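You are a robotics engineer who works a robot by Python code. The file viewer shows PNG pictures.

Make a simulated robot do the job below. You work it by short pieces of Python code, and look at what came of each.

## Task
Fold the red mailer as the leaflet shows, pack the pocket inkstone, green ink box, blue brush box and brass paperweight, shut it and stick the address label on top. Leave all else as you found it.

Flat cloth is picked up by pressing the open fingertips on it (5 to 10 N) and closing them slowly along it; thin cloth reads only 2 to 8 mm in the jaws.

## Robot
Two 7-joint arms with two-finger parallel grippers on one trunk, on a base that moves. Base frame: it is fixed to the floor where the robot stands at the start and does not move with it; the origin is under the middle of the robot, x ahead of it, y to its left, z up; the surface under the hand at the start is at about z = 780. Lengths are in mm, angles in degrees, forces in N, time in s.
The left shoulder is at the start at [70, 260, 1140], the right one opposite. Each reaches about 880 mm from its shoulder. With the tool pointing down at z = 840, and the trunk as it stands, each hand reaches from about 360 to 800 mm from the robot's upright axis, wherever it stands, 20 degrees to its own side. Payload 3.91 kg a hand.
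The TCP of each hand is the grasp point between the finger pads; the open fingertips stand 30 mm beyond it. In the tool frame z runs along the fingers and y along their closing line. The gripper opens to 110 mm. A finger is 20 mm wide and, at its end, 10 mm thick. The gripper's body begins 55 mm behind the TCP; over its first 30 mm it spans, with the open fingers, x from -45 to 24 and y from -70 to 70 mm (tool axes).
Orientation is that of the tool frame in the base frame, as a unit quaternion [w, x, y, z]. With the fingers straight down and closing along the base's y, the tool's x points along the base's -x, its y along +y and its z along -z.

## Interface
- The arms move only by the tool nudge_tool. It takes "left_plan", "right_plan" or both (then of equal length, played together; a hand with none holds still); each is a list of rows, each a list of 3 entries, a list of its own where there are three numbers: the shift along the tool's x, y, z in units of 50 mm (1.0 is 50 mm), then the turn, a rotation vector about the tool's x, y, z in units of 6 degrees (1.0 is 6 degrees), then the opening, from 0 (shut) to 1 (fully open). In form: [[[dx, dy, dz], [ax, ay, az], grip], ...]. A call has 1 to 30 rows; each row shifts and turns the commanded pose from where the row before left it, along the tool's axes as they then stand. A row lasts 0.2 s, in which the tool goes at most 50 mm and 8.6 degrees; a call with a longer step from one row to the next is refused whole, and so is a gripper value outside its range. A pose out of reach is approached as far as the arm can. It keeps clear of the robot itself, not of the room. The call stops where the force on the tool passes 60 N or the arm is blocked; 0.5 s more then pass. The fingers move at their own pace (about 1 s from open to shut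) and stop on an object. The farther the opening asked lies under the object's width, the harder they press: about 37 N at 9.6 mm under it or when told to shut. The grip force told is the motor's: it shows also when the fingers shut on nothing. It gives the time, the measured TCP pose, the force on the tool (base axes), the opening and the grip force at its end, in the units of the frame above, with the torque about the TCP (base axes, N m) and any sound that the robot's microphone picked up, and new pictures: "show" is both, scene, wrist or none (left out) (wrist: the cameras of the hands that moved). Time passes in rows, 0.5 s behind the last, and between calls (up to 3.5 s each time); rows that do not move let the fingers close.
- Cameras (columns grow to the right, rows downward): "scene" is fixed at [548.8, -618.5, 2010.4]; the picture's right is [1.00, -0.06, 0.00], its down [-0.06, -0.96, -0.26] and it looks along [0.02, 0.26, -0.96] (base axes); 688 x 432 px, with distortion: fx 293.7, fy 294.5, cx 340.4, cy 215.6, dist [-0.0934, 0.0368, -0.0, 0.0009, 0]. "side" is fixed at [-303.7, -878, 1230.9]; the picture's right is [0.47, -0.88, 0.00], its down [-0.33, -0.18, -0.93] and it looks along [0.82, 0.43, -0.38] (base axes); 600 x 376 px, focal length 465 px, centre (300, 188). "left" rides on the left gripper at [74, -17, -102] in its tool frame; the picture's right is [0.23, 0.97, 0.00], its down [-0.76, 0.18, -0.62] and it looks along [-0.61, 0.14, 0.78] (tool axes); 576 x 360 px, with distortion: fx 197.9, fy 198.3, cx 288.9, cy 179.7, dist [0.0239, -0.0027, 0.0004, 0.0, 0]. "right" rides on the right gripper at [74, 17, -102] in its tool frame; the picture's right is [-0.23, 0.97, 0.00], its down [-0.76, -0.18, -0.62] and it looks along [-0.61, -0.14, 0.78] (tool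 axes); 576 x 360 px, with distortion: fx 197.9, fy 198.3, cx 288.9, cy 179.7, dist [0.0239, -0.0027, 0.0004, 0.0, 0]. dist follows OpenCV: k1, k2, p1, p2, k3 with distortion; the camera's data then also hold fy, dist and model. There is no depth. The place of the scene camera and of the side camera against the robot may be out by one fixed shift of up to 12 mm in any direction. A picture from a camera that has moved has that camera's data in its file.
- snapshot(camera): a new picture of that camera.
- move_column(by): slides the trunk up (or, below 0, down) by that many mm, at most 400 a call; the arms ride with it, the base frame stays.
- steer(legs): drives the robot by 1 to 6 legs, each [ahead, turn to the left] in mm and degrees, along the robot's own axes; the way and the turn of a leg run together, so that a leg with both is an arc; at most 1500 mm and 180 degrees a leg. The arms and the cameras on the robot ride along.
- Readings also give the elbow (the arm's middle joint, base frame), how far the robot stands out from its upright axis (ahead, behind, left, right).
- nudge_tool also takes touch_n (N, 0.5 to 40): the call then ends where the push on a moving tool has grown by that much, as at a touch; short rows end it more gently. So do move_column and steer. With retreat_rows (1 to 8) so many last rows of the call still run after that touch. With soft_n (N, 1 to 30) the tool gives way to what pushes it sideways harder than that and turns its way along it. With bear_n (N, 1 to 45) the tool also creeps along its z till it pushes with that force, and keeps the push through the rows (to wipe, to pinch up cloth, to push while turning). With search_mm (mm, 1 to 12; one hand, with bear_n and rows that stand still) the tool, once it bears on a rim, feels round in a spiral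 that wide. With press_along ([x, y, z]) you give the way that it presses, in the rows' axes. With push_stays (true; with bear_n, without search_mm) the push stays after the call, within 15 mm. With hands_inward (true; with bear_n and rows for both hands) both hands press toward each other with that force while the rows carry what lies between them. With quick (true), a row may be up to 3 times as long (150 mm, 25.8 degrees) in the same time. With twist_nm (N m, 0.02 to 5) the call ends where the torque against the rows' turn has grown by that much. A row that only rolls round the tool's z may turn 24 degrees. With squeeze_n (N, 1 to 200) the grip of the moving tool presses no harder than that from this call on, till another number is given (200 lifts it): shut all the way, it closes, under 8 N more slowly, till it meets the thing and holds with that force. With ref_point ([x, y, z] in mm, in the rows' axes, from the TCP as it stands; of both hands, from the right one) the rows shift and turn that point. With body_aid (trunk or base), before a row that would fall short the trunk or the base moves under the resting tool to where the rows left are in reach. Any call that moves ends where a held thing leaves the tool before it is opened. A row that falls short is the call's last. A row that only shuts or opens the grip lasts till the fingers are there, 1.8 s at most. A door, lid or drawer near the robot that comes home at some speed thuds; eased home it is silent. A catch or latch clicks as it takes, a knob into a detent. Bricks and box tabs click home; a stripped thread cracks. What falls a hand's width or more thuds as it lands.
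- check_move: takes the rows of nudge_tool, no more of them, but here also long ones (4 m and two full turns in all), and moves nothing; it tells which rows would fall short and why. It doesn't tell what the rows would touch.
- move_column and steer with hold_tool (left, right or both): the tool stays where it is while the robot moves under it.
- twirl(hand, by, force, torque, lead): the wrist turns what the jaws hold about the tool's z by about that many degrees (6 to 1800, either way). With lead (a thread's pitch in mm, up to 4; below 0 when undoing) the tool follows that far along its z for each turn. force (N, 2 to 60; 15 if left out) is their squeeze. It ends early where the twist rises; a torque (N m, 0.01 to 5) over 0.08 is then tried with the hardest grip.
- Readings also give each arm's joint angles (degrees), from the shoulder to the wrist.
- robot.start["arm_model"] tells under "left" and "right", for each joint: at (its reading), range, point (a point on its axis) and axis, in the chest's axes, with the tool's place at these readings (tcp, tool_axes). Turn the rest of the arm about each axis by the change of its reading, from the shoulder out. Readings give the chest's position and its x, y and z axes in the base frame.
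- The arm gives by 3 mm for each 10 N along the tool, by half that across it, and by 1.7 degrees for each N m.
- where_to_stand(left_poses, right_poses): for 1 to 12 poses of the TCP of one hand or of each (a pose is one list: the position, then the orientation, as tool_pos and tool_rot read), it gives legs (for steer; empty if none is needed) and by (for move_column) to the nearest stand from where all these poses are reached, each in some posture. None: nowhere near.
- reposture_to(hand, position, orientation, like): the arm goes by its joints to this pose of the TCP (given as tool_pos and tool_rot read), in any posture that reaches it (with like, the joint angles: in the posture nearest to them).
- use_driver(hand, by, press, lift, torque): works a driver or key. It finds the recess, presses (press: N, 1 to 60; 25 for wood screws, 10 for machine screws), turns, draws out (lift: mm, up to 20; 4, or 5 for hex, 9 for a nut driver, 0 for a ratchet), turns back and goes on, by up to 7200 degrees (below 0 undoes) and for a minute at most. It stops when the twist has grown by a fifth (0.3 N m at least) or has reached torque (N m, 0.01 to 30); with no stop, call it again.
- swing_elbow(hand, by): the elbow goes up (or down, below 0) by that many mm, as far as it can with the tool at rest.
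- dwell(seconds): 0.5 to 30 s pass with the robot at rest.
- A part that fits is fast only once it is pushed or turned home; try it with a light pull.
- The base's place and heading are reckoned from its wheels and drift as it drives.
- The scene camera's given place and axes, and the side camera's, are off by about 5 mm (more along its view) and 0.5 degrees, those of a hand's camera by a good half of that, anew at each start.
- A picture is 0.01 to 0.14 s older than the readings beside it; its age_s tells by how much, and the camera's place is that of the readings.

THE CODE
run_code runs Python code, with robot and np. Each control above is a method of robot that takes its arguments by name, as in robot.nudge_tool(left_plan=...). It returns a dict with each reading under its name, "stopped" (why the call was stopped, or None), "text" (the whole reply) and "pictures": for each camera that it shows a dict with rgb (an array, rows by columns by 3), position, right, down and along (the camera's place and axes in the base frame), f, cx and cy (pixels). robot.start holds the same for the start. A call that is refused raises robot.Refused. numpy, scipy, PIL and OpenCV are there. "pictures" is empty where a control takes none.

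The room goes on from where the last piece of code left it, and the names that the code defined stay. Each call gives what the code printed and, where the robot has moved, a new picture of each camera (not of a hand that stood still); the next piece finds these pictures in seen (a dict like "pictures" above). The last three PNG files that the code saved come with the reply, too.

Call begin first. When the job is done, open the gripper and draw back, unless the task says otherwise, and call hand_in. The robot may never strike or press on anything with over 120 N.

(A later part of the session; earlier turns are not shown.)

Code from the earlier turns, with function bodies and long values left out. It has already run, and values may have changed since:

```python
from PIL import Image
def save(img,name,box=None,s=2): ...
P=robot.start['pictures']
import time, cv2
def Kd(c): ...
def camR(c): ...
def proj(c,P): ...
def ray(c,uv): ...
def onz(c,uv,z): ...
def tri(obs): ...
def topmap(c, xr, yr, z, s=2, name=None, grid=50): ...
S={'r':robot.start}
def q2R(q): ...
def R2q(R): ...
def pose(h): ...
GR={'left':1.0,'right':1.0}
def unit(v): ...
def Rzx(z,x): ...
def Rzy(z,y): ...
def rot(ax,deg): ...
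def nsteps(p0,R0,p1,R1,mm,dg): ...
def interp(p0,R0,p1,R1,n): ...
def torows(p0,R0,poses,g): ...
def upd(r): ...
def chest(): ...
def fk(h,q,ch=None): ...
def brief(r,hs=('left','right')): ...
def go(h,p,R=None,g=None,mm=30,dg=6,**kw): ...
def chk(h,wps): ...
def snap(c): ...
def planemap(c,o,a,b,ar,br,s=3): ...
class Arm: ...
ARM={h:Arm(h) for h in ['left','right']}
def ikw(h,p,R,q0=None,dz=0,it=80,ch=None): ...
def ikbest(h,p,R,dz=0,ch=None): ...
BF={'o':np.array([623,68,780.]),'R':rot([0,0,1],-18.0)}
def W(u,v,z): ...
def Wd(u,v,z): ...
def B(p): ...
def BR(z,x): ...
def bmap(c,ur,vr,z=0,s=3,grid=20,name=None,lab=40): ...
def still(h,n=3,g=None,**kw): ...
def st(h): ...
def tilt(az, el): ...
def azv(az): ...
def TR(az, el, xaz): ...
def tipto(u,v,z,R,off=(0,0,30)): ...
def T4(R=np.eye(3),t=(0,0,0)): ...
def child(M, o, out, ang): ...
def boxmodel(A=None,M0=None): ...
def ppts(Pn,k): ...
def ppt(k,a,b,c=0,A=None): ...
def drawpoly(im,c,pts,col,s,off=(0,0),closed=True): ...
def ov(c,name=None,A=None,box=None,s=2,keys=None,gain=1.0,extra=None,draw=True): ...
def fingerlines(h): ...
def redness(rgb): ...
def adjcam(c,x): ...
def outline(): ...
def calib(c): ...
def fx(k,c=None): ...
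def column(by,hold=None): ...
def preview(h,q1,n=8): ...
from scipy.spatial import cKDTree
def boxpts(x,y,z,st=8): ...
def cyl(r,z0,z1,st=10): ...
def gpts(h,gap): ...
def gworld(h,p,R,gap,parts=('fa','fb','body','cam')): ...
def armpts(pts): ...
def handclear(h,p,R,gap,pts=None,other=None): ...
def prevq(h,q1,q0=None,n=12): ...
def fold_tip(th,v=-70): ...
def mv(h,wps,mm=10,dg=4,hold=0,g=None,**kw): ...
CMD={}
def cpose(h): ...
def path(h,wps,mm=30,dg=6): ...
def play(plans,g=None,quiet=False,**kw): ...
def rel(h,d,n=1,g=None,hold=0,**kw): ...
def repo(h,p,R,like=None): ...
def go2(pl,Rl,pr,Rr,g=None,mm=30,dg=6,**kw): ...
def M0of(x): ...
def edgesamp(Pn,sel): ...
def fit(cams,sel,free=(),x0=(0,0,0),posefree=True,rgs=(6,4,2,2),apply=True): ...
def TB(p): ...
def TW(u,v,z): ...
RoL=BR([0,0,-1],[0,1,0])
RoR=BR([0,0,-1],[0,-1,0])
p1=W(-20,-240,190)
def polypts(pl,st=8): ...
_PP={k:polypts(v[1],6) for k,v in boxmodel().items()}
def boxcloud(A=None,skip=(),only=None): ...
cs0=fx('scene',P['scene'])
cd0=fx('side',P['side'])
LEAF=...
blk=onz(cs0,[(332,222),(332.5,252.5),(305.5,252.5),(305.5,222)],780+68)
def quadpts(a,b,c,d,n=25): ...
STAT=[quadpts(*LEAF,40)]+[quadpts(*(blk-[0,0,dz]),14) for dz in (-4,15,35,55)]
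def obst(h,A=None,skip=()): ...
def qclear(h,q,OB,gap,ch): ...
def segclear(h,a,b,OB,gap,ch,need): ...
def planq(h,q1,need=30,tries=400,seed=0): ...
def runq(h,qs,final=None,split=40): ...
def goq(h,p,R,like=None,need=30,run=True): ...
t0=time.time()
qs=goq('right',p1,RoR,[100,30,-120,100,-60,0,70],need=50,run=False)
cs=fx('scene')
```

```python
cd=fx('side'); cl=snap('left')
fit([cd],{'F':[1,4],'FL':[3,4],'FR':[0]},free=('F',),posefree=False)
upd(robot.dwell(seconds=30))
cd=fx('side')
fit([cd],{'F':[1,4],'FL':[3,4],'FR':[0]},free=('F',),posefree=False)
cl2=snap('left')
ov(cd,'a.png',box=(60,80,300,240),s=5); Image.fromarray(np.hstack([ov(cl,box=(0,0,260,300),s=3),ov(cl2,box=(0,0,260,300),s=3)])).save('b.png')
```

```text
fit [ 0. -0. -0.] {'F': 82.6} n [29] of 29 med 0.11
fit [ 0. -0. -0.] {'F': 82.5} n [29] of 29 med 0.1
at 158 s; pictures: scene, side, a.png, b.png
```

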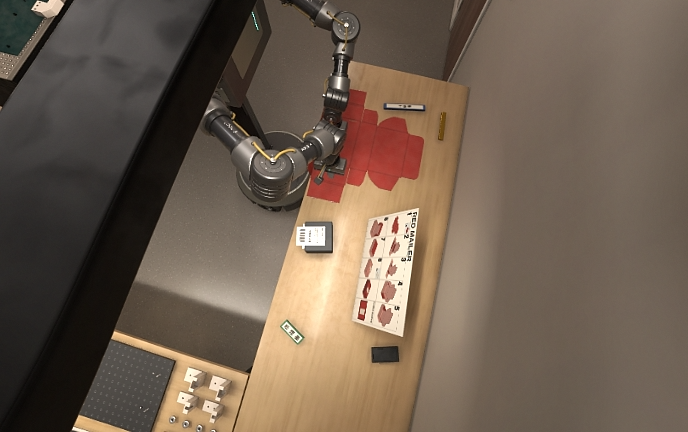

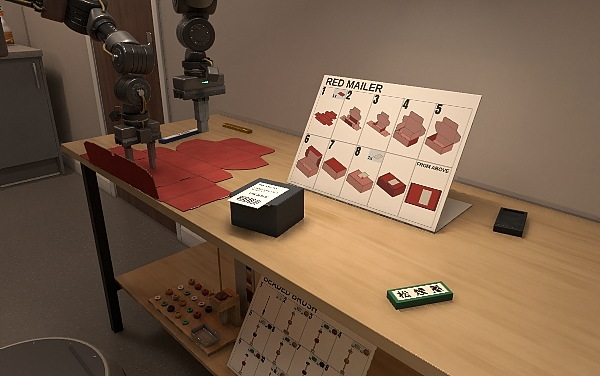

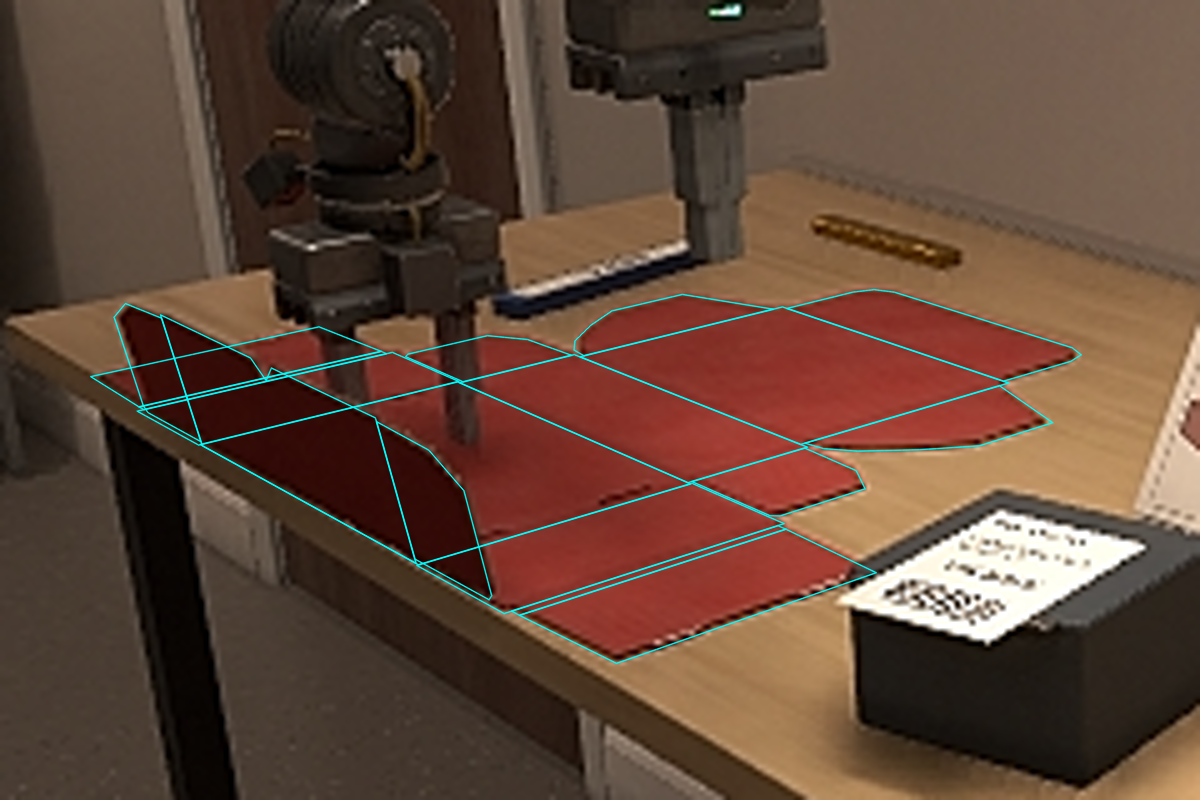

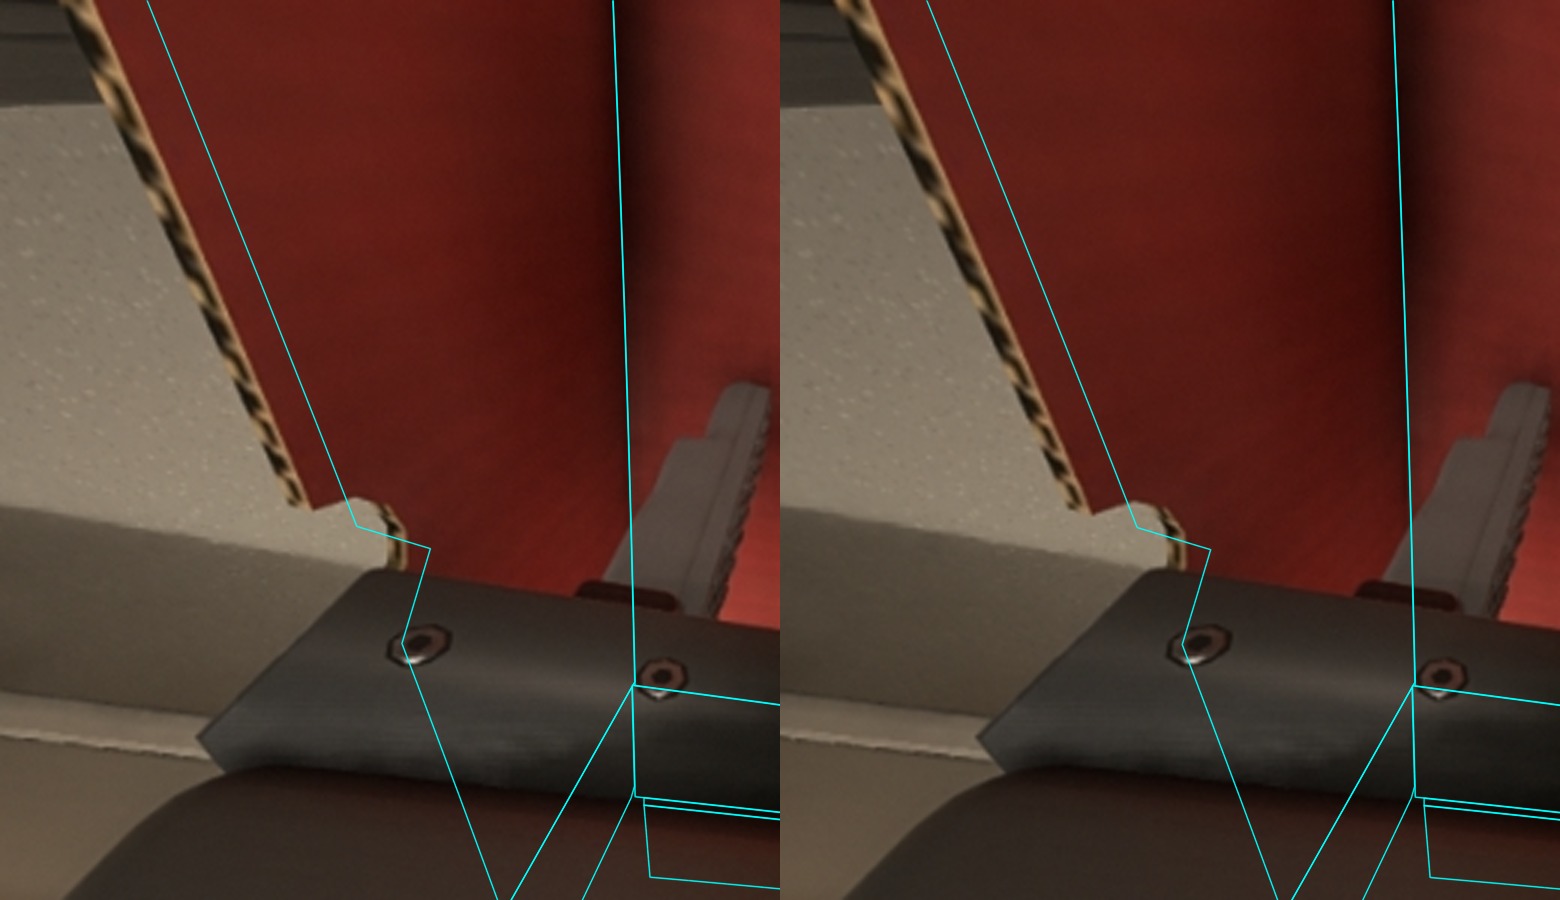

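```python
RoL=BR([0,0,-1],[0,1,0]); RoR=BR([0,0,-1],[0,-1,0])
mv('left',[(W(0,0,60),RoL),(W(30,60,140),RoL),(W(100,160,130),RoL)],mm=25)
column(-150,'both'); CMD.clear()
Rd=TR(-90,2,0)
def outerpad(u,v,z,R,gap=110,s=-1): return W(u,v,z)-R@np.array([0,s*gap/2,30.])
pL=outerpad(245,200,25,Rd)
print(np.round(ikw('left',pL,Rd)[0]),ikw('left',pL,Rd)[1:3])
print(np.round(ikw('right',W(150,-40,32),RoR)[0]),ikw('right',W(150,-40,32),RoR)[1:3])
mv('left',[(pL+[0,0,30],Rd),(pL,Rd)],mm=25,g=1.0)
mv('right',[(W(150,-40,70),RoR),(W(150,-40,42),RoR)],mm=25,g=1.0)
print(handclear('right',*pose('right'),110))
ov(snap('left'),'a.png',extra=fingerlines('left'));
```

```text
l tip [102.4 160.7 100.3] err [2.5 0.7 0.3] 0.2 F [-0.   0.1  0.5] Fo [ 0.8 -0.3  0.5] gap 49.6 
column None [155.8, 236.1, 1153.9] [-665.0, 275.0]
[  93.   -7. -135.   34.  -61.   39.  -38.] (np.float64(6.760446169190045e-06), np.float64(11.922435446695971))
[  95.    1. -122.   69.  -62.   16.   69.] (np.float64(8.107322507487498e-06), np.float64(21.952138818032665))
l tip [245.  146.4  26.2] err [ 0.   1.3 -0.7] 0.1 F [0.9 0.8 0.8] Fo [ 0.1 -0.3  0.7] gap 109.6 
r tip [150.  -42.   12.6] err [ 0.1 -2.1  0.6] 0.4 F [ 0.3  0.4 -0.5] Fo [-0.9  0.3  0.3] gap 109.4 
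87.75795153696288
at 172 s; pictures: scene, right, left, side, a.png
```

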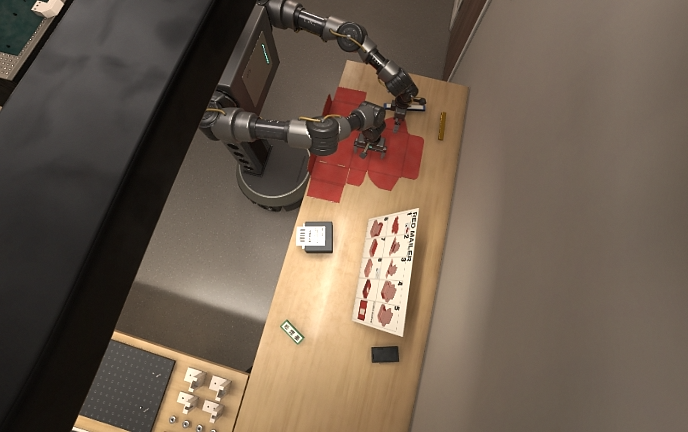

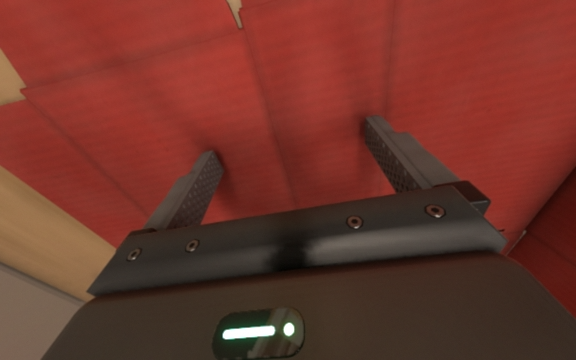

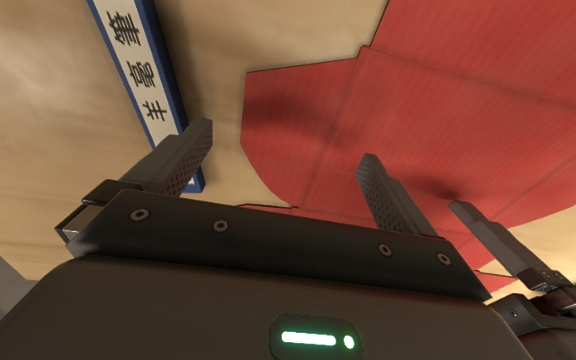

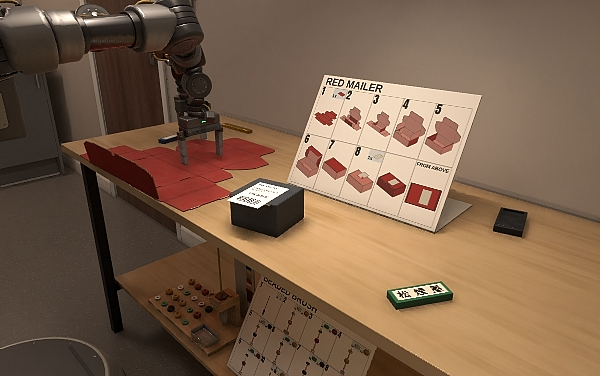

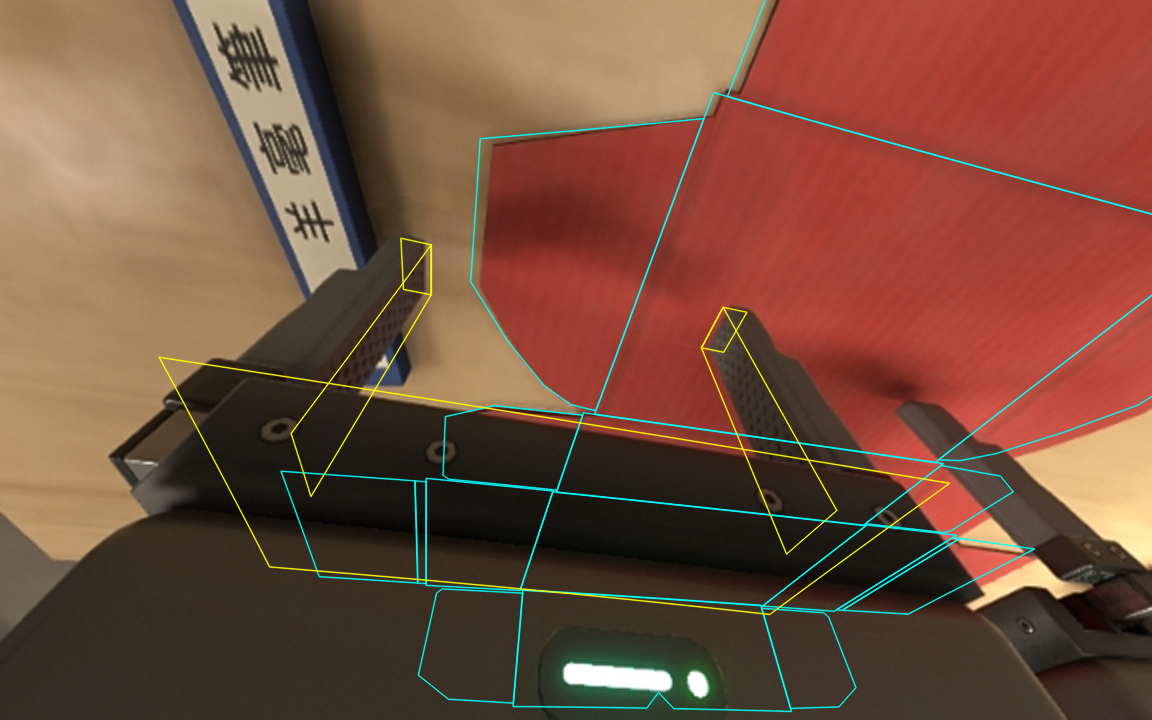

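```python
def press(h,N=20,d=25):
    rel(h,(0,0,-d),n=int(d/2.5),touch_n=2.5); CMD.pop(h,None)
    rel(h,(0,0,0),hold=3)
    for i in range(3):
        f=S['r'][h+'_wrist_force'][2]
        if f>N-3: break
        rel(h,(0,0,-min(8,(N-f)*0.3)),n=2,hold=3)
    st(h)
press('right',25)
mv('left',[(outerpad(250,197,6,Rd),Rd)],mm=10,hold=2)
rel('left',(0,0,-12),n=8,touch_n=1.5); rel('left',(0,0,0),hold=4); st('left')
for i in range(7):
    rel('left',(0,-2,0),n=1,hold=4); st('left')
    if (BF['R'].T@np.array(S['r']['left_wrist_force']))[1]>4.5: break
```

```text
STOP stopped in row 6 (right hand): the force on the tool changed by as much as was asked; the commanded pose now l
right B [149.9 -39.5  33.7] z [-0.001 -0.002 -1.   ] x [-0.007 -1.     0.002] F [ 1.2 -1.5 25.6] gap 109.3
l tip [249.9 143.5   7.9] err [-0.2  1.4 -0. ] 0.2 F [ 0.3 -0.   0.6] Fo [ 1.  -3.3 25.2] gap 109.6 
STOP stopped in row 6 (left hand): the force on the tool changed by as much as was asked; the commanded pose now li
left B [252.1 145.6  31.4] z [ 0.001 -0.032 -0.999] x [1.    0.005 0.001] F [-0.6 -1.2  2.1] gap 109.5
left B [251.2 142.8  32.6] z [ 0.002 -0.03  -1.   ] x [ 1.    -0.002  0.002] F [-0.8  1.6  2.4] gap 109.9
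left B [251.4 141.3  31.8] z [ 0.002 -0.03  -1.   ] x [ 1.    -0.002  0.002] F [-0.5  1.7  2.9] gap 109.9
left B [252.2 140.4  30.6] z [ 0.004 -0.026 -1.   ] x [ 1.    -0.002  0.004] F [0.6 2.6 3.3] gap 109.9
left B [250.2 137.5  31.5] z [ 0.004 -0.026 -1.   ] x [ 1.    -0.002  0.004] F [-0.3  4.   4.8] gap 109.9
left B [250.9 135.9  31.9] z [ 0.004 -0.026 -1.   ] x [ 1.    -0.002  0.004] F [0.5 2.3 2.4] gap 109.9
left B [253.1 133.9  32.4] z [ 0.001 -0.024 -1.   ] x [ 1.    -0.002  0.002] F [-0.1  3.2  4.3] gap 109.9
left B [251.3 132.5  31.1] z [ 0.002 -0.026 -1.   ] x [ 1.    -0.002  0.002] F [0.3 2.8 3.4] gap 109.9
at 191 s; pictures: scene, right, left, side
```

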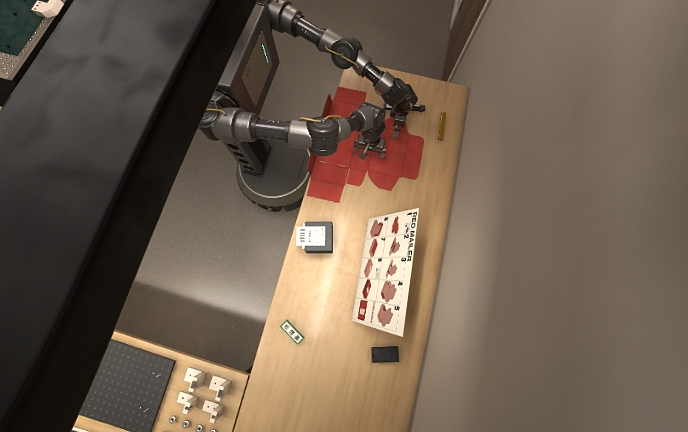

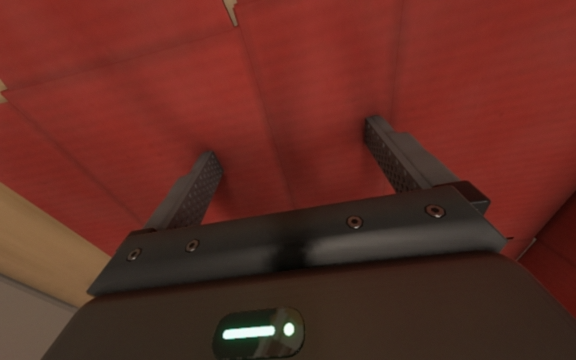

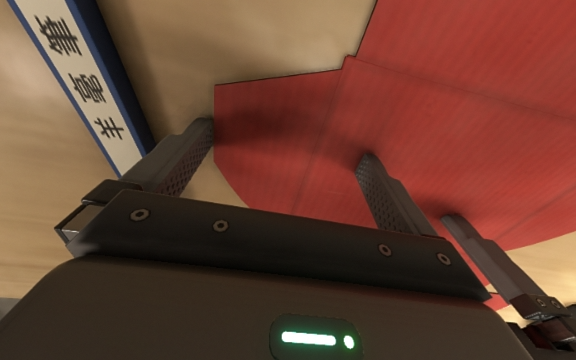

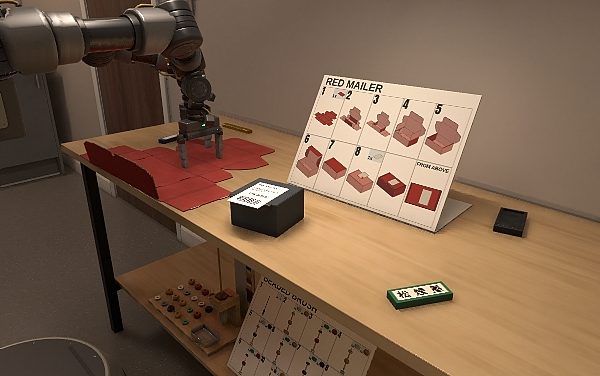

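```python
def Fb(h): return BF['R'].T@np.array(S['r'][h+'_wrist_force'])
for i in range(5):
    rel('left',(0,-1.2,0),n=1,hold=4); st('left')
    f=Fb('left')
    if f[1]-0.8*f[2]>5: break
save(snap('left')['rgb'],'a.png',(120,40,420,240),4)
```

```text
left B [250.9 131.2  30.3] z [ 0.004 -0.026 -1.   ] x [ 1.    -0.002  0.004] F [0.5 3.7 2.3] gap 109.9
left B [250.8 131.   30.2] z [ 0.003 -0.024 -1.   ] x [ 1.    -0.002  0.003] F [0.4 5.2 4.7] gap 109.9
left B [250.5 129.8  31.1] z [ 0.003 -0.024 -1.   ] x [ 1.    -0.004  0.004] F [0.3 5.1 1.8] gap 109.9
left B [250.1 129.1  31.1] z [ 0.006 -0.027 -1.   ] x [ 1.    -0.004  0.006] F [2.8 6.7 5.7] gap 109.9
left B [249.1 128.6  31.8] z [ 0.004 -0.028 -1.   ] x [ 1.    -0.006  0.004] F [0.4 4.8 4.7] gap 109.9
at 196 s; pictures: scene, left, side, a.png
```

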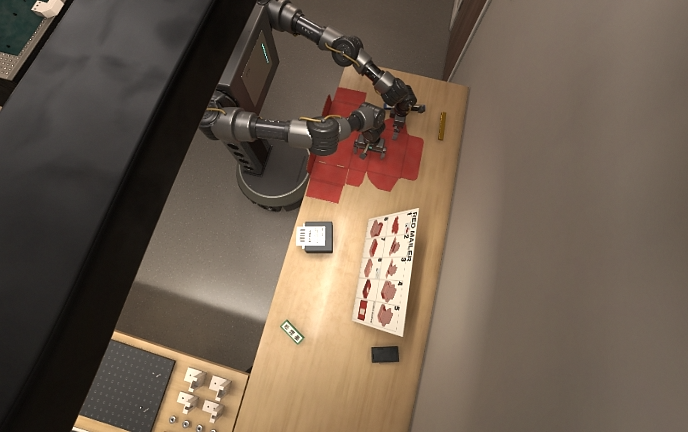

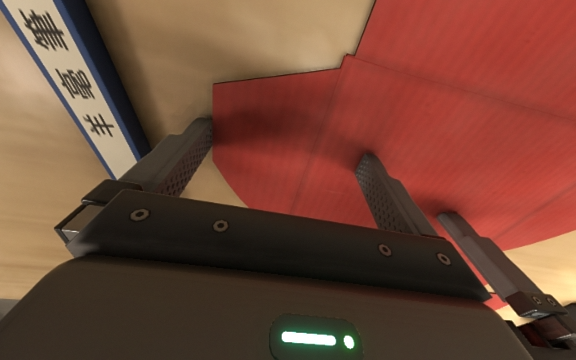

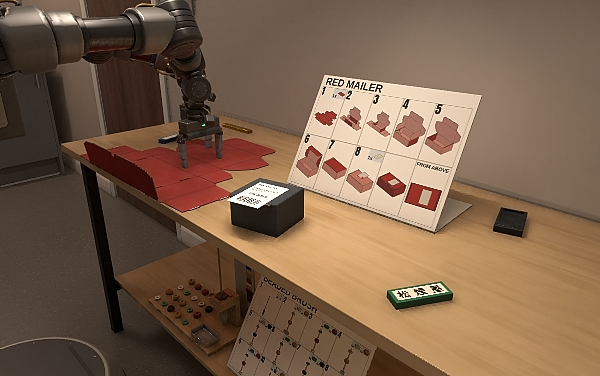

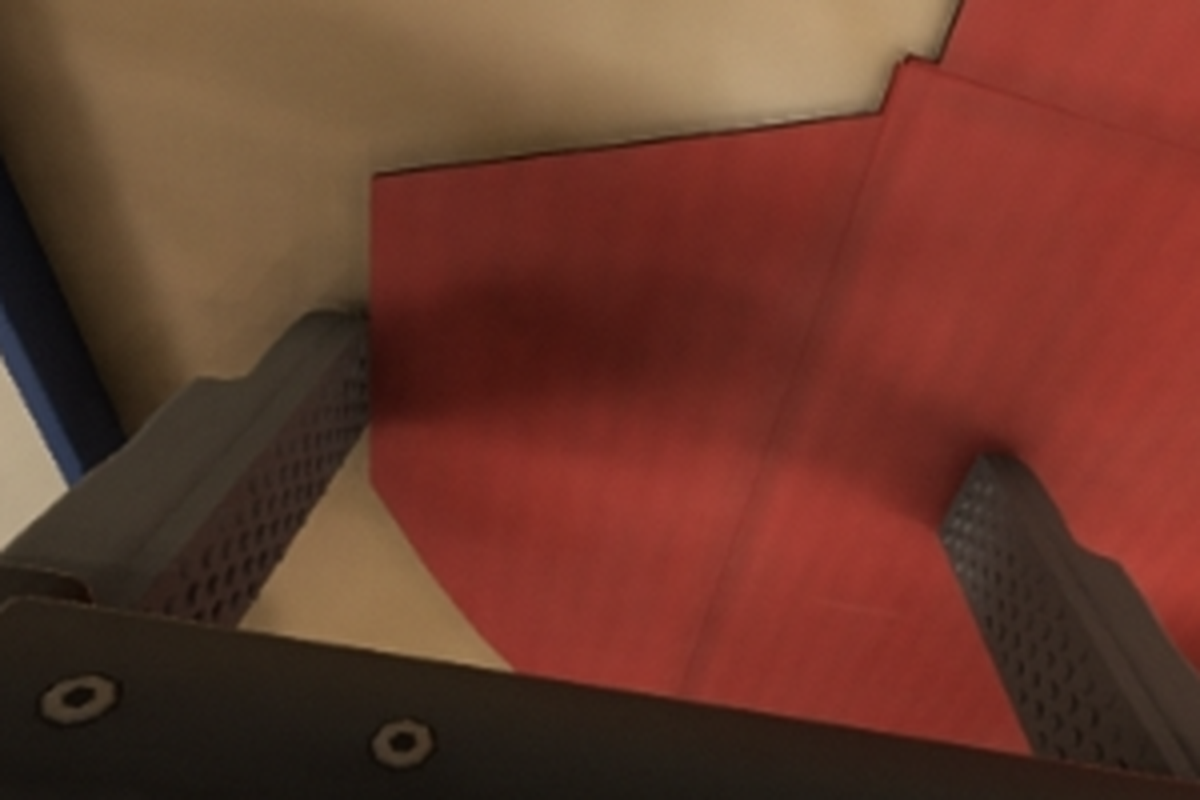

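```python
st('right'); print(BF['R'].T@np.array(S['r']['right_moment']))
p0,R0=cpose('left')
ps=[(p0+Wd(0,-dv,dz),R0) for dv,dz in [(1.5,0),(2.5,2),(3.5,5),(4.5,9),(6,14),(8,20),(10.5,26)]]
ps+=[ps[-1]]*3
play({'left':ps},quiet=True); st('left'); st('right')
save(snap('left')['rgb'],'a.png',(120,40,420,240),4)
```

```text
right B [149.4 -41.   33.7] z [ 0.  0. -1.] x [-0.004 -1.     0.   ] F [ 0.3 -1.1  2.3] gap 109.4
[-0.03731657  0.02018598  0.        ]
SHORT ['left hand out of reach, approached as far as the arm can: row 2 (row 2: joint 3 at its end (1 is at the shoulder); short by 3.0 mm and 0.0 degrees)']
left B [250.6 125.8  31.6] z [ 0.002 -0.03  -1.   ] x [ 1.    -0.006  0.002] F [1.5 4.9 3.2] gap 109.9
right B [149.4 -40.9  33.7] z [ 0.  0. -1.] x [-0.004 -1.     0.   ] F [-1.4 -1.   3.4] gap 109.3
at 197 s; pictures: scene, side, a.png
```

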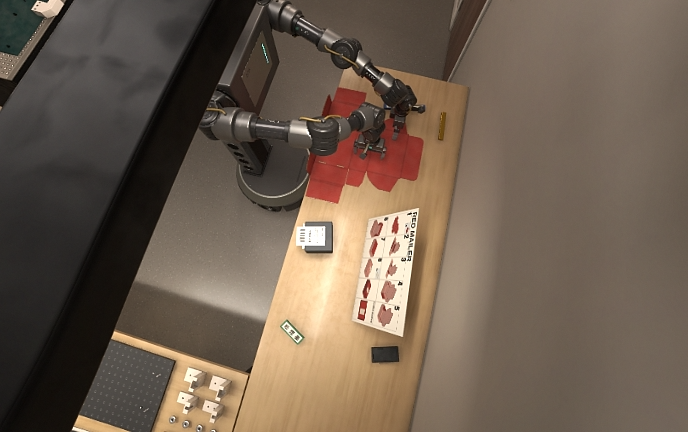

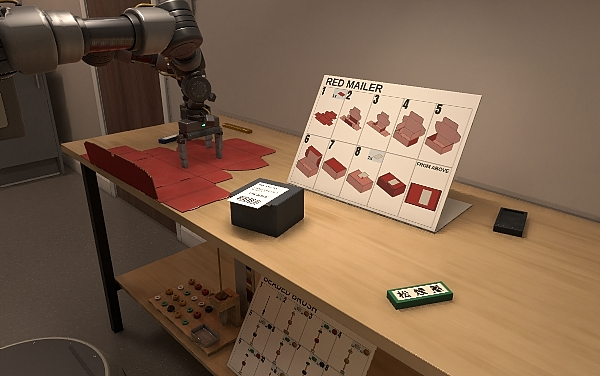

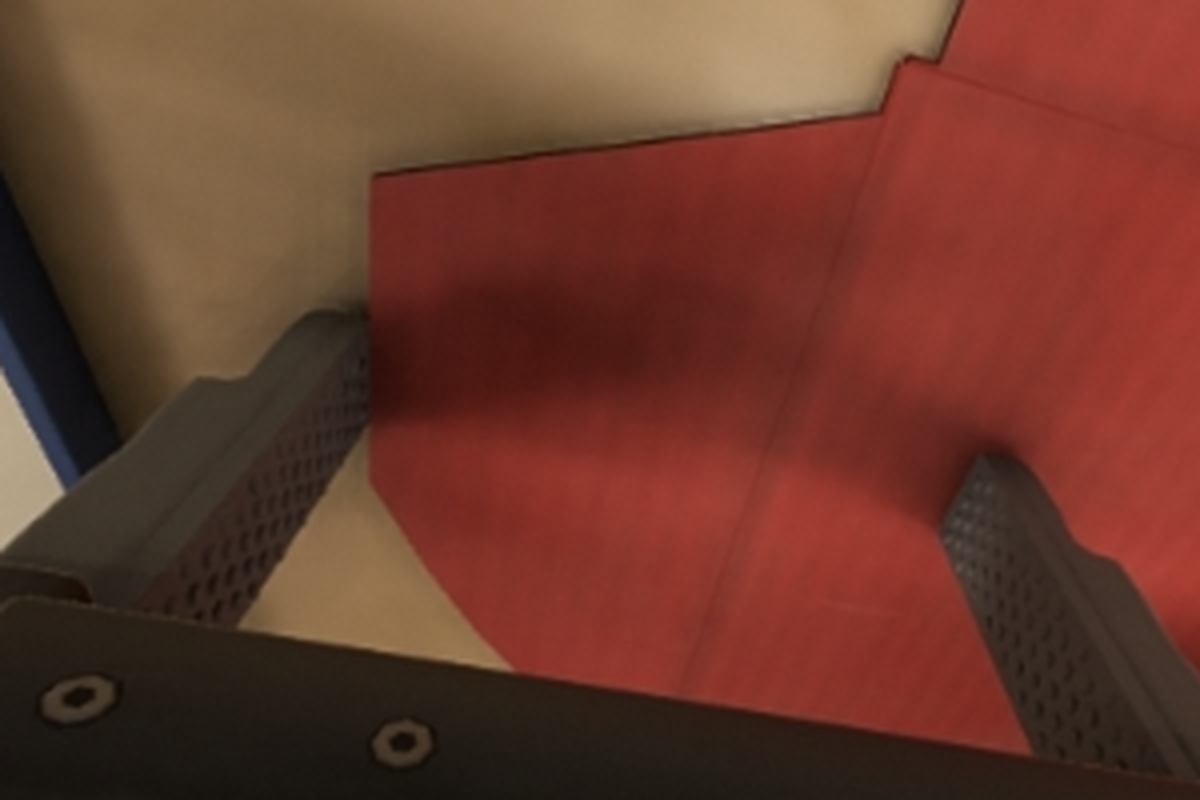

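```python
print(S['r']['text'])
p,R=pose('left')
def allik(h,p,R,dz=0,n=40,seed=0):
    rs=np.random.RandomState(seed); lo,hi=ARM[h].rng.T; sols=[]
    for k in range(n):
        q,e,m,pts=ikw(h,p,R,lo+(hi-lo)*rs.uniform(0.1,0.9,7),dz,60)
        if e<1 and not any(np.abs(q-s[0]).max()<12 for s in sols): sols.append((q,m,pts))
    return sorted(sols,key=lambda s:-s[1])
for dz in (0,-80,-160):
    for q,m,pts in allik('left',p,R,dz): print(dz,np.round(q),round(m),np.round(B(pts[3])))
```

```text
t: 196.8
left_tool_pos: [842.5, 116.7, 811.6]
left_tool_rot: [0.015, 0.989, -0.147, -0.001]
left_wrist_force: [2.8, 4.3, 3.2]
left_moment: [0.34, -0.11, -0.14]
left_finger_gap: 109.9
left_gripper_force: 0.0
left_joint angles: [87.4, -13.5, -147.6, 23.1, -53.5, 49.7, -33.3]
left_elbow: [613.4, 252.6, 1111.3]
left hand out of reach, approached as far as the arm can: row 2 (row 2: joint 3 at its end (1 is at the shoulder); short by 3.0 mm and 0.0 degrees)
right_tool_pos: [697.9, -14.2, 813.7]
right_tool_rot: [0.0, -0.596, 0.803, 0.0]
right_wrist_force: [-1.6, -0.6, 3.4]
right_moment: [-0.03, -0.06, -0.02]
right_finger_gap: 109.3
right_gripper_force: 0.0
right_joint angles: [93.9, 0.7, -119.6, 67.0, -63.9, 14.8, 67.7]
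right_elbow: [509.4, -126.9, 1167.8]
left joints allow a turn about the tool's z of: [140.0, -210.0]
trunk travel left (down, up): [-666.0, 274.0]
robot x, y, heading: [157.0, 236.5, -17.7]
stands out: [791.0, 284.0, 329.0, 328.0]
chest position: [153.9, 236.3, 1157.3]
chest axes: [[0.9519, -0.3065, 0.0005], [0.3065, 0.9519, -0.0005], [-0.0003, 0.0006, 1.0]]
0 [  64.   -9.   -1.   27.  -50.  -92. -121.] 14 [-19. 237. 242.]
0 [ 63. -17.  -9.  29.  48. -93. 152.] 6 [-37. 178. 239.]
-80 [  74.   -9.    7.   19.  -68.  -98. -105.] 14 [ -0. 240. 226.]
-80 [  69.  -16.  -20.   30.   61. -107.  143.] 7 [-24. 181. 193.]
-80 [  98.  -11. -143.   33.  -58.   49.  -34.] 4 [ -2. 205. 325.]
-80 [  63.  -14.   10.   45.  -41. -111. -133.] 4 [-28. 210. 155.]
-160 [  85.   -9.   12.    9.  -72. -102. -100.] 7 [  7. 245. 218.]
-160 [  84.  -19.  -16.   12.   72. -106.  130.] 4 [-16. 161. 209.]
-160 [ 107.  -11. -146.   37.  -59.   57.  -32.] 1 [-11. 205. 300.]
at 197 s; pictures: none, as the robot has not moved
```

```python
CMD.clear()
rel('left',(-10,12,3),n=2); rel('left',(-10,0,25),n=2); rel('right',(0,0,25),n=2); st('left'); st('right')
r=upd(robot.steer(legs=[[45,0]],hold_tool='both')); CMD.clear(); print(r['stopped'],r['robot x, y, heading'],r['left_joint angles']); st('left'); st('right')
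cs=fx('scene'); fit([cs],['IL','IR','T','DL','DR','KL','KR']); print(TB(BF['o']))
cl=snap('left'); cr=snap('right')
ov(cl,'a.png'); ov(cr,'b.png');
```

```text
left B [227.7 132.4  59.1] z [ 0.002 -0.042 -0.999] x [ 1.    -0.002  0.002] F [-0.5  0.4 -0.3] gap 110.0
right B [150.6 -41.2  55.3] z [ 0.003 -0.002 -1.   ] x [-0.004 -1.     0.002] F [ 0.  -1.1 -0.1] gap 109.4
None [202.3, 228.7, -17.8] [94.6, 5.0, -115.5, 62.9, -67.1, 16.3, -28.5]
left B [229.5 132.7  58.2] z [ 0.002 -0.042 -0.999] x [ 1.    -0.002  0.002] F [-0.   0.4 -0.7] gap 110.0
right B [152.6 -41.   56.6] z [ 0.002 -0.004 -1.   ] x [-0.004 -1.     0.004] F [-0.9  0.1  0.5] gap 109.4
fit [-2.1 -3.6 -0.5] {} n [98] of 111 med 0.19
[-48.68835702  -5.48467336   0.        ]
at 202 s; pictures: scene, right, left, side, a.png, b.png
```

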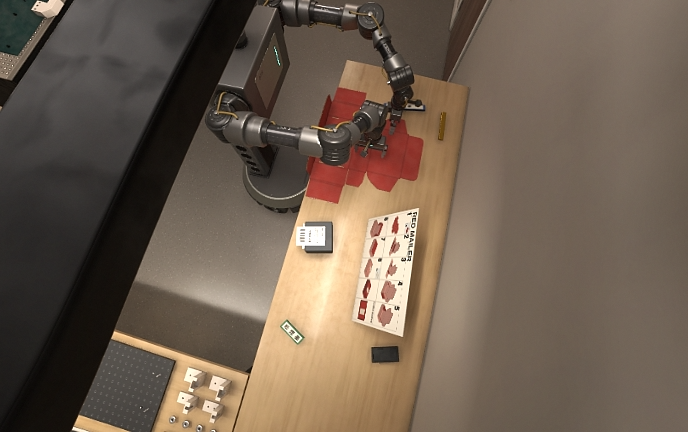

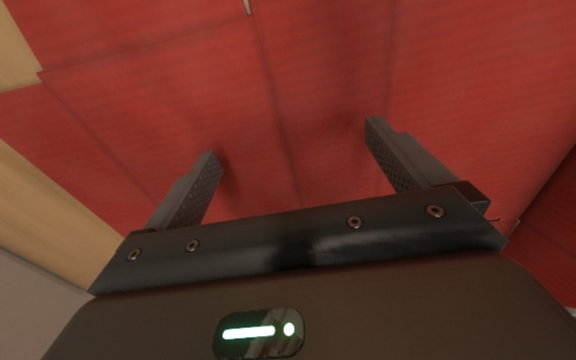

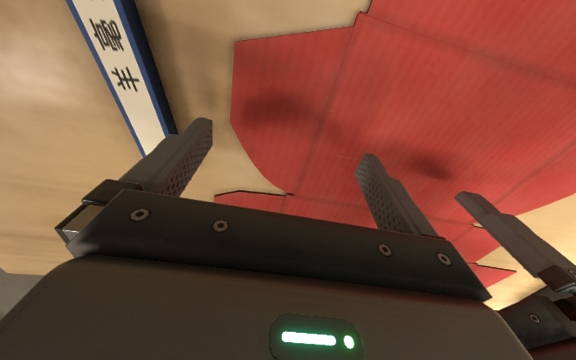

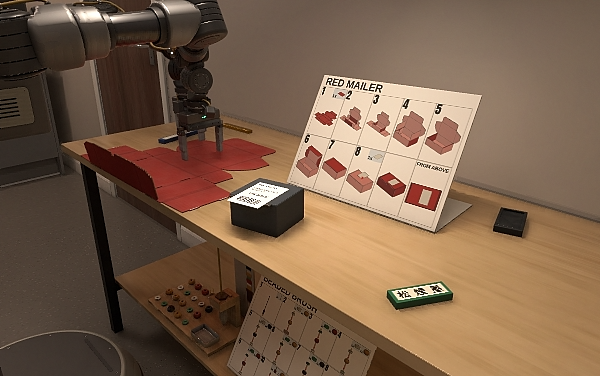

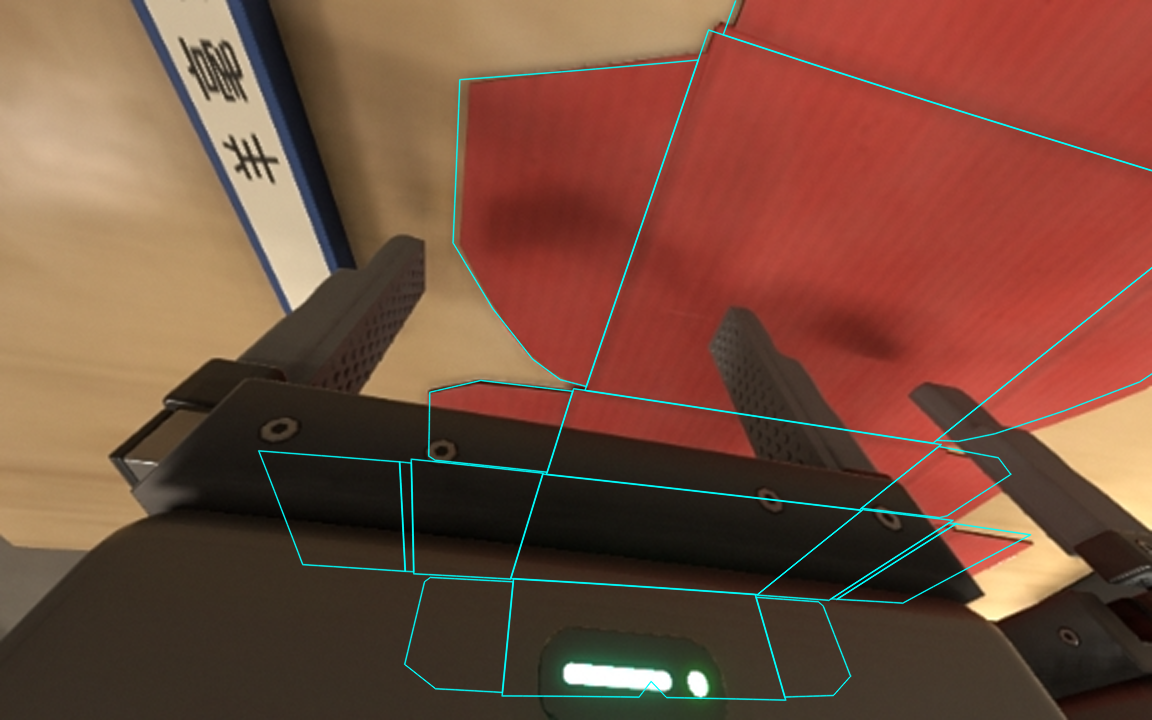

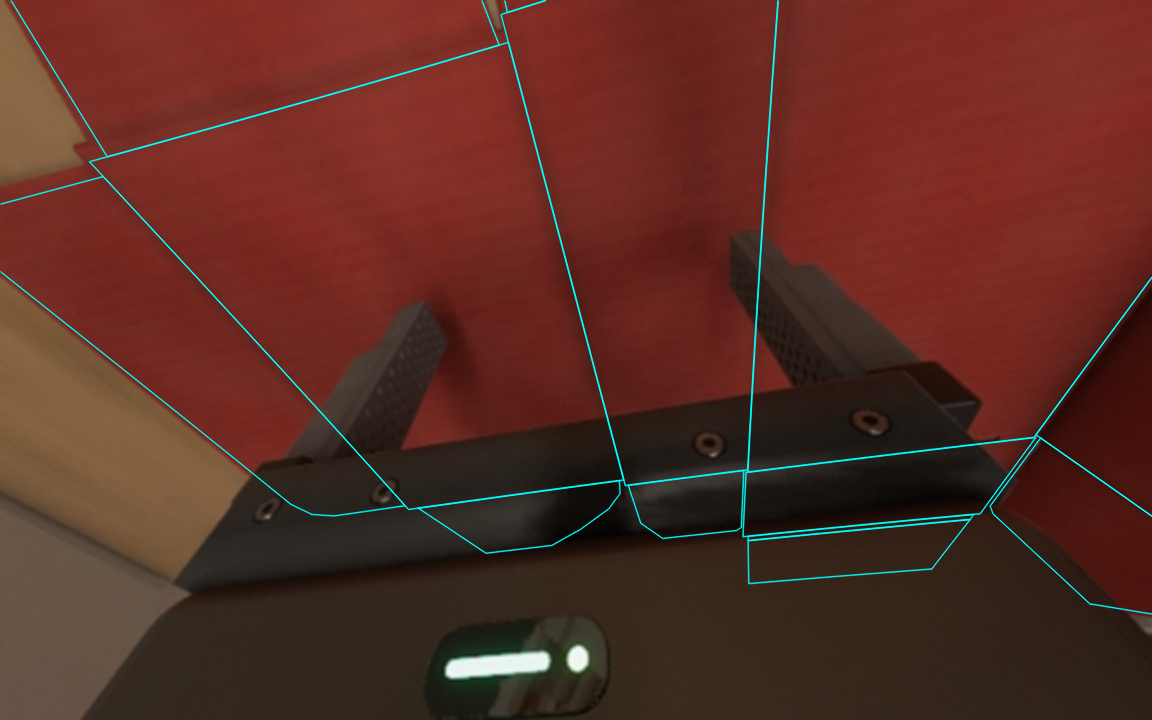

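```python
RoL=BR([0,0,-1],[0,1,0]); RoR=BR([0,0,-1],[0,-1,0]); Rd=TR(-90,2,0)
def bear(h,N=25,n=10,**kw):
    r=upd(robot.nudge_tool(**{h+'_plan':[[[0,0,0],[0,0,0],float(GR[h])]]*n},bear_n=N,push_stays=True,**kw)); CMD.pop(h,None)
    if r['stopped']: print('bear:',r['stopped'][:150])
    st(h); return r
mv('right',[(W(185,-45,45),RoR),(W(185,-45,36),RoR)],mm=15)
mv('left',[(outerpad(250,193,15,Rd),Rd),(outerpad(250,193,6,Rd),Rd)],mm=10,hold=2)
rel('left',(0,0,-12),n=8,touch_n=1.5); rel('left',(0,0,0),hold=4); st('left')
bear('right',30)
for i in range(9):
    rel('left',(0,-1.3,0),n=1,hold=3); st('left')
    f=Fb('left')
    if f[1]-0.8*max(f[2],0)>6: break
st('right')
```

```text
r tip [186.8 -44.8   4.8] err [ 1.7  0.3 -1.2] 0.4 F [ 0.1  0.3 -0.6] Fo [-0.3  0.   0. ] gap 109.4 
l tip [249.1 137.9   9.8] err [-0.8 -0.2  1.9] 0.2 F [-0.5  0.   0.8] Fo [-0.1  0.2  0. ] gap 110.0 
STOP stopped in row 6 (left hand): the force on the tool changed by as much as was asked; the commanded pose now li
left B [250.  139.1  32.6] z [-0.003 -0.031 -1.   ] x [ 1.     0.004 -0.004] F [-0.8 -0.9  0.5] gap 110.0
right B [184.9 -44.5  33.1] z [ 0.002 -0.004 -1.   ] x [ 0.005 -1.     0.004] F [-0.4 -3.7 27.6] gap 109.4
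left B [250.  138.4  34.2] z [ 0.001 -0.034 -0.999] x [ 1.    -0.     0.001] F [0.3 0.4 0.5] gap 110.0
left B [250.1 137.5  33.8] z [ 0.001 -0.034 -0.999] x [ 1.    -0.     0.001] F [0.5 0.1 0.1] gap 110.0
left B [249.9 136.6  33.3] z [ 0.001 -0.034 -0.999] x [ 1.    -0.     0.001] F [0.2 0.2 0.1] gap 110.0
left B [250.4 134.6  33.4] z [ 0.001 -0.034 -0.999] x [ 1.    -0.     0.001] F [ 0.4  0.8 -0.2] gap 110.0
left B [251.5 132.4  33. ] z [ 0.001 -0.034 -0.999] x [ 1.    -0.     0.001] F [-0.1 -0.   0.5] gap 110.0
left B [251.7 131.8  32.2] z [ 0.001 -0.032 -0.999] x [ 1.    -0.     0.001] F [-0.   0.7 -0.6] gap 110.1
left B [252.  131.5  32. ] z [ 0.001 -0.03  -1.   ] x [1.    0.002 0.   ] F [-0.7  3.6  0.4] gap 110.2
left B [251.8 131.4  32.6] z [ 0.002 -0.03  -1.   ] x [ 1.    -0.     0.002] F [ 0.2  3.9 -0.4] gap 110.2
left B [251.3 130.3  31.9] z [ 0.002 -0.024 -1.   ] x [1.    0.002 0.002] F [-0.1  6.2  0.9] gap 110.2
right B [184.9 -44.4  33.1] z [ 0.002 -0.004 -1.   ] x [ 0.005 -1.     0.004] F [-0.6 -4.1 28.6] gap 109.4
at 218 s; pictures: scene, right, left, side
```

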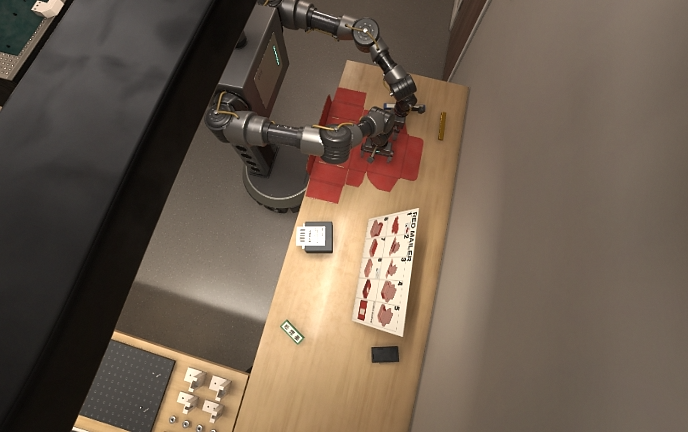

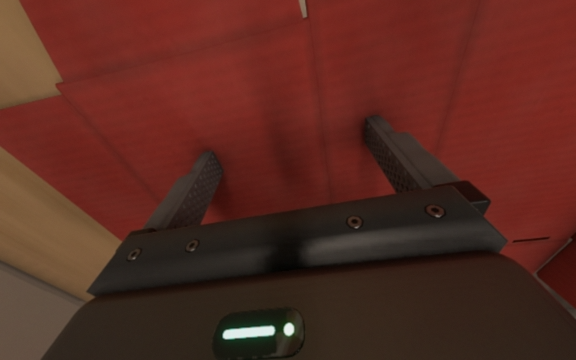

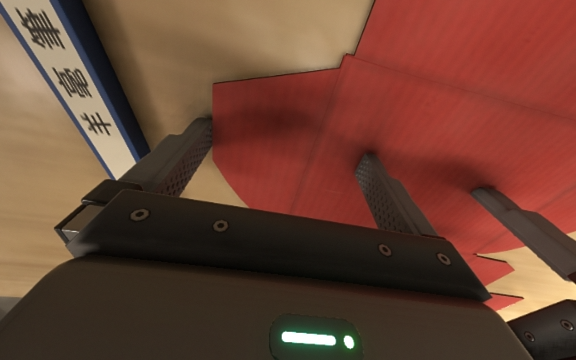

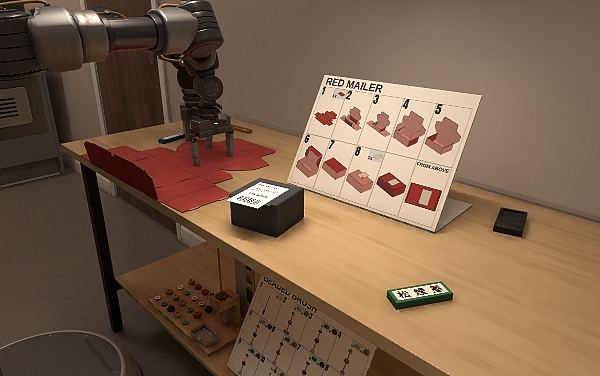

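```python
p0,R0=cpose('left')
def arc(th,r=72,extra=1.5): a=np.radians(th); return r*(1-np.cos(a))+extra, r*np.sin(a)
ps=[(p0+Wd(0,-arc(t)[0],arc(t)[1]),R0) for t in (0,2,5,9,13,17,21,25)]
ps+=[ps[-1]]*3
play({'left':ps},quiet=True); st('left'); st('right')
save(snap('left')['rgb'],'a.png',(120,40,420,240),4)
```

```text
left B [251.2 120.9  63.7] z [ 0.003 -0.034 -0.999] x [1.    0.002 0.003] F [-0.3 -0.2  0.6] gap 109.8
right B [184.9 -44.5  33.1] z [ 0.002 -0.004 -1.   ] x [ 0.005 -1.     0.004] F [-0.7 -3.5 28.9] gap 109.4
at 221 s; pictures: scene, left, side, a.png
```

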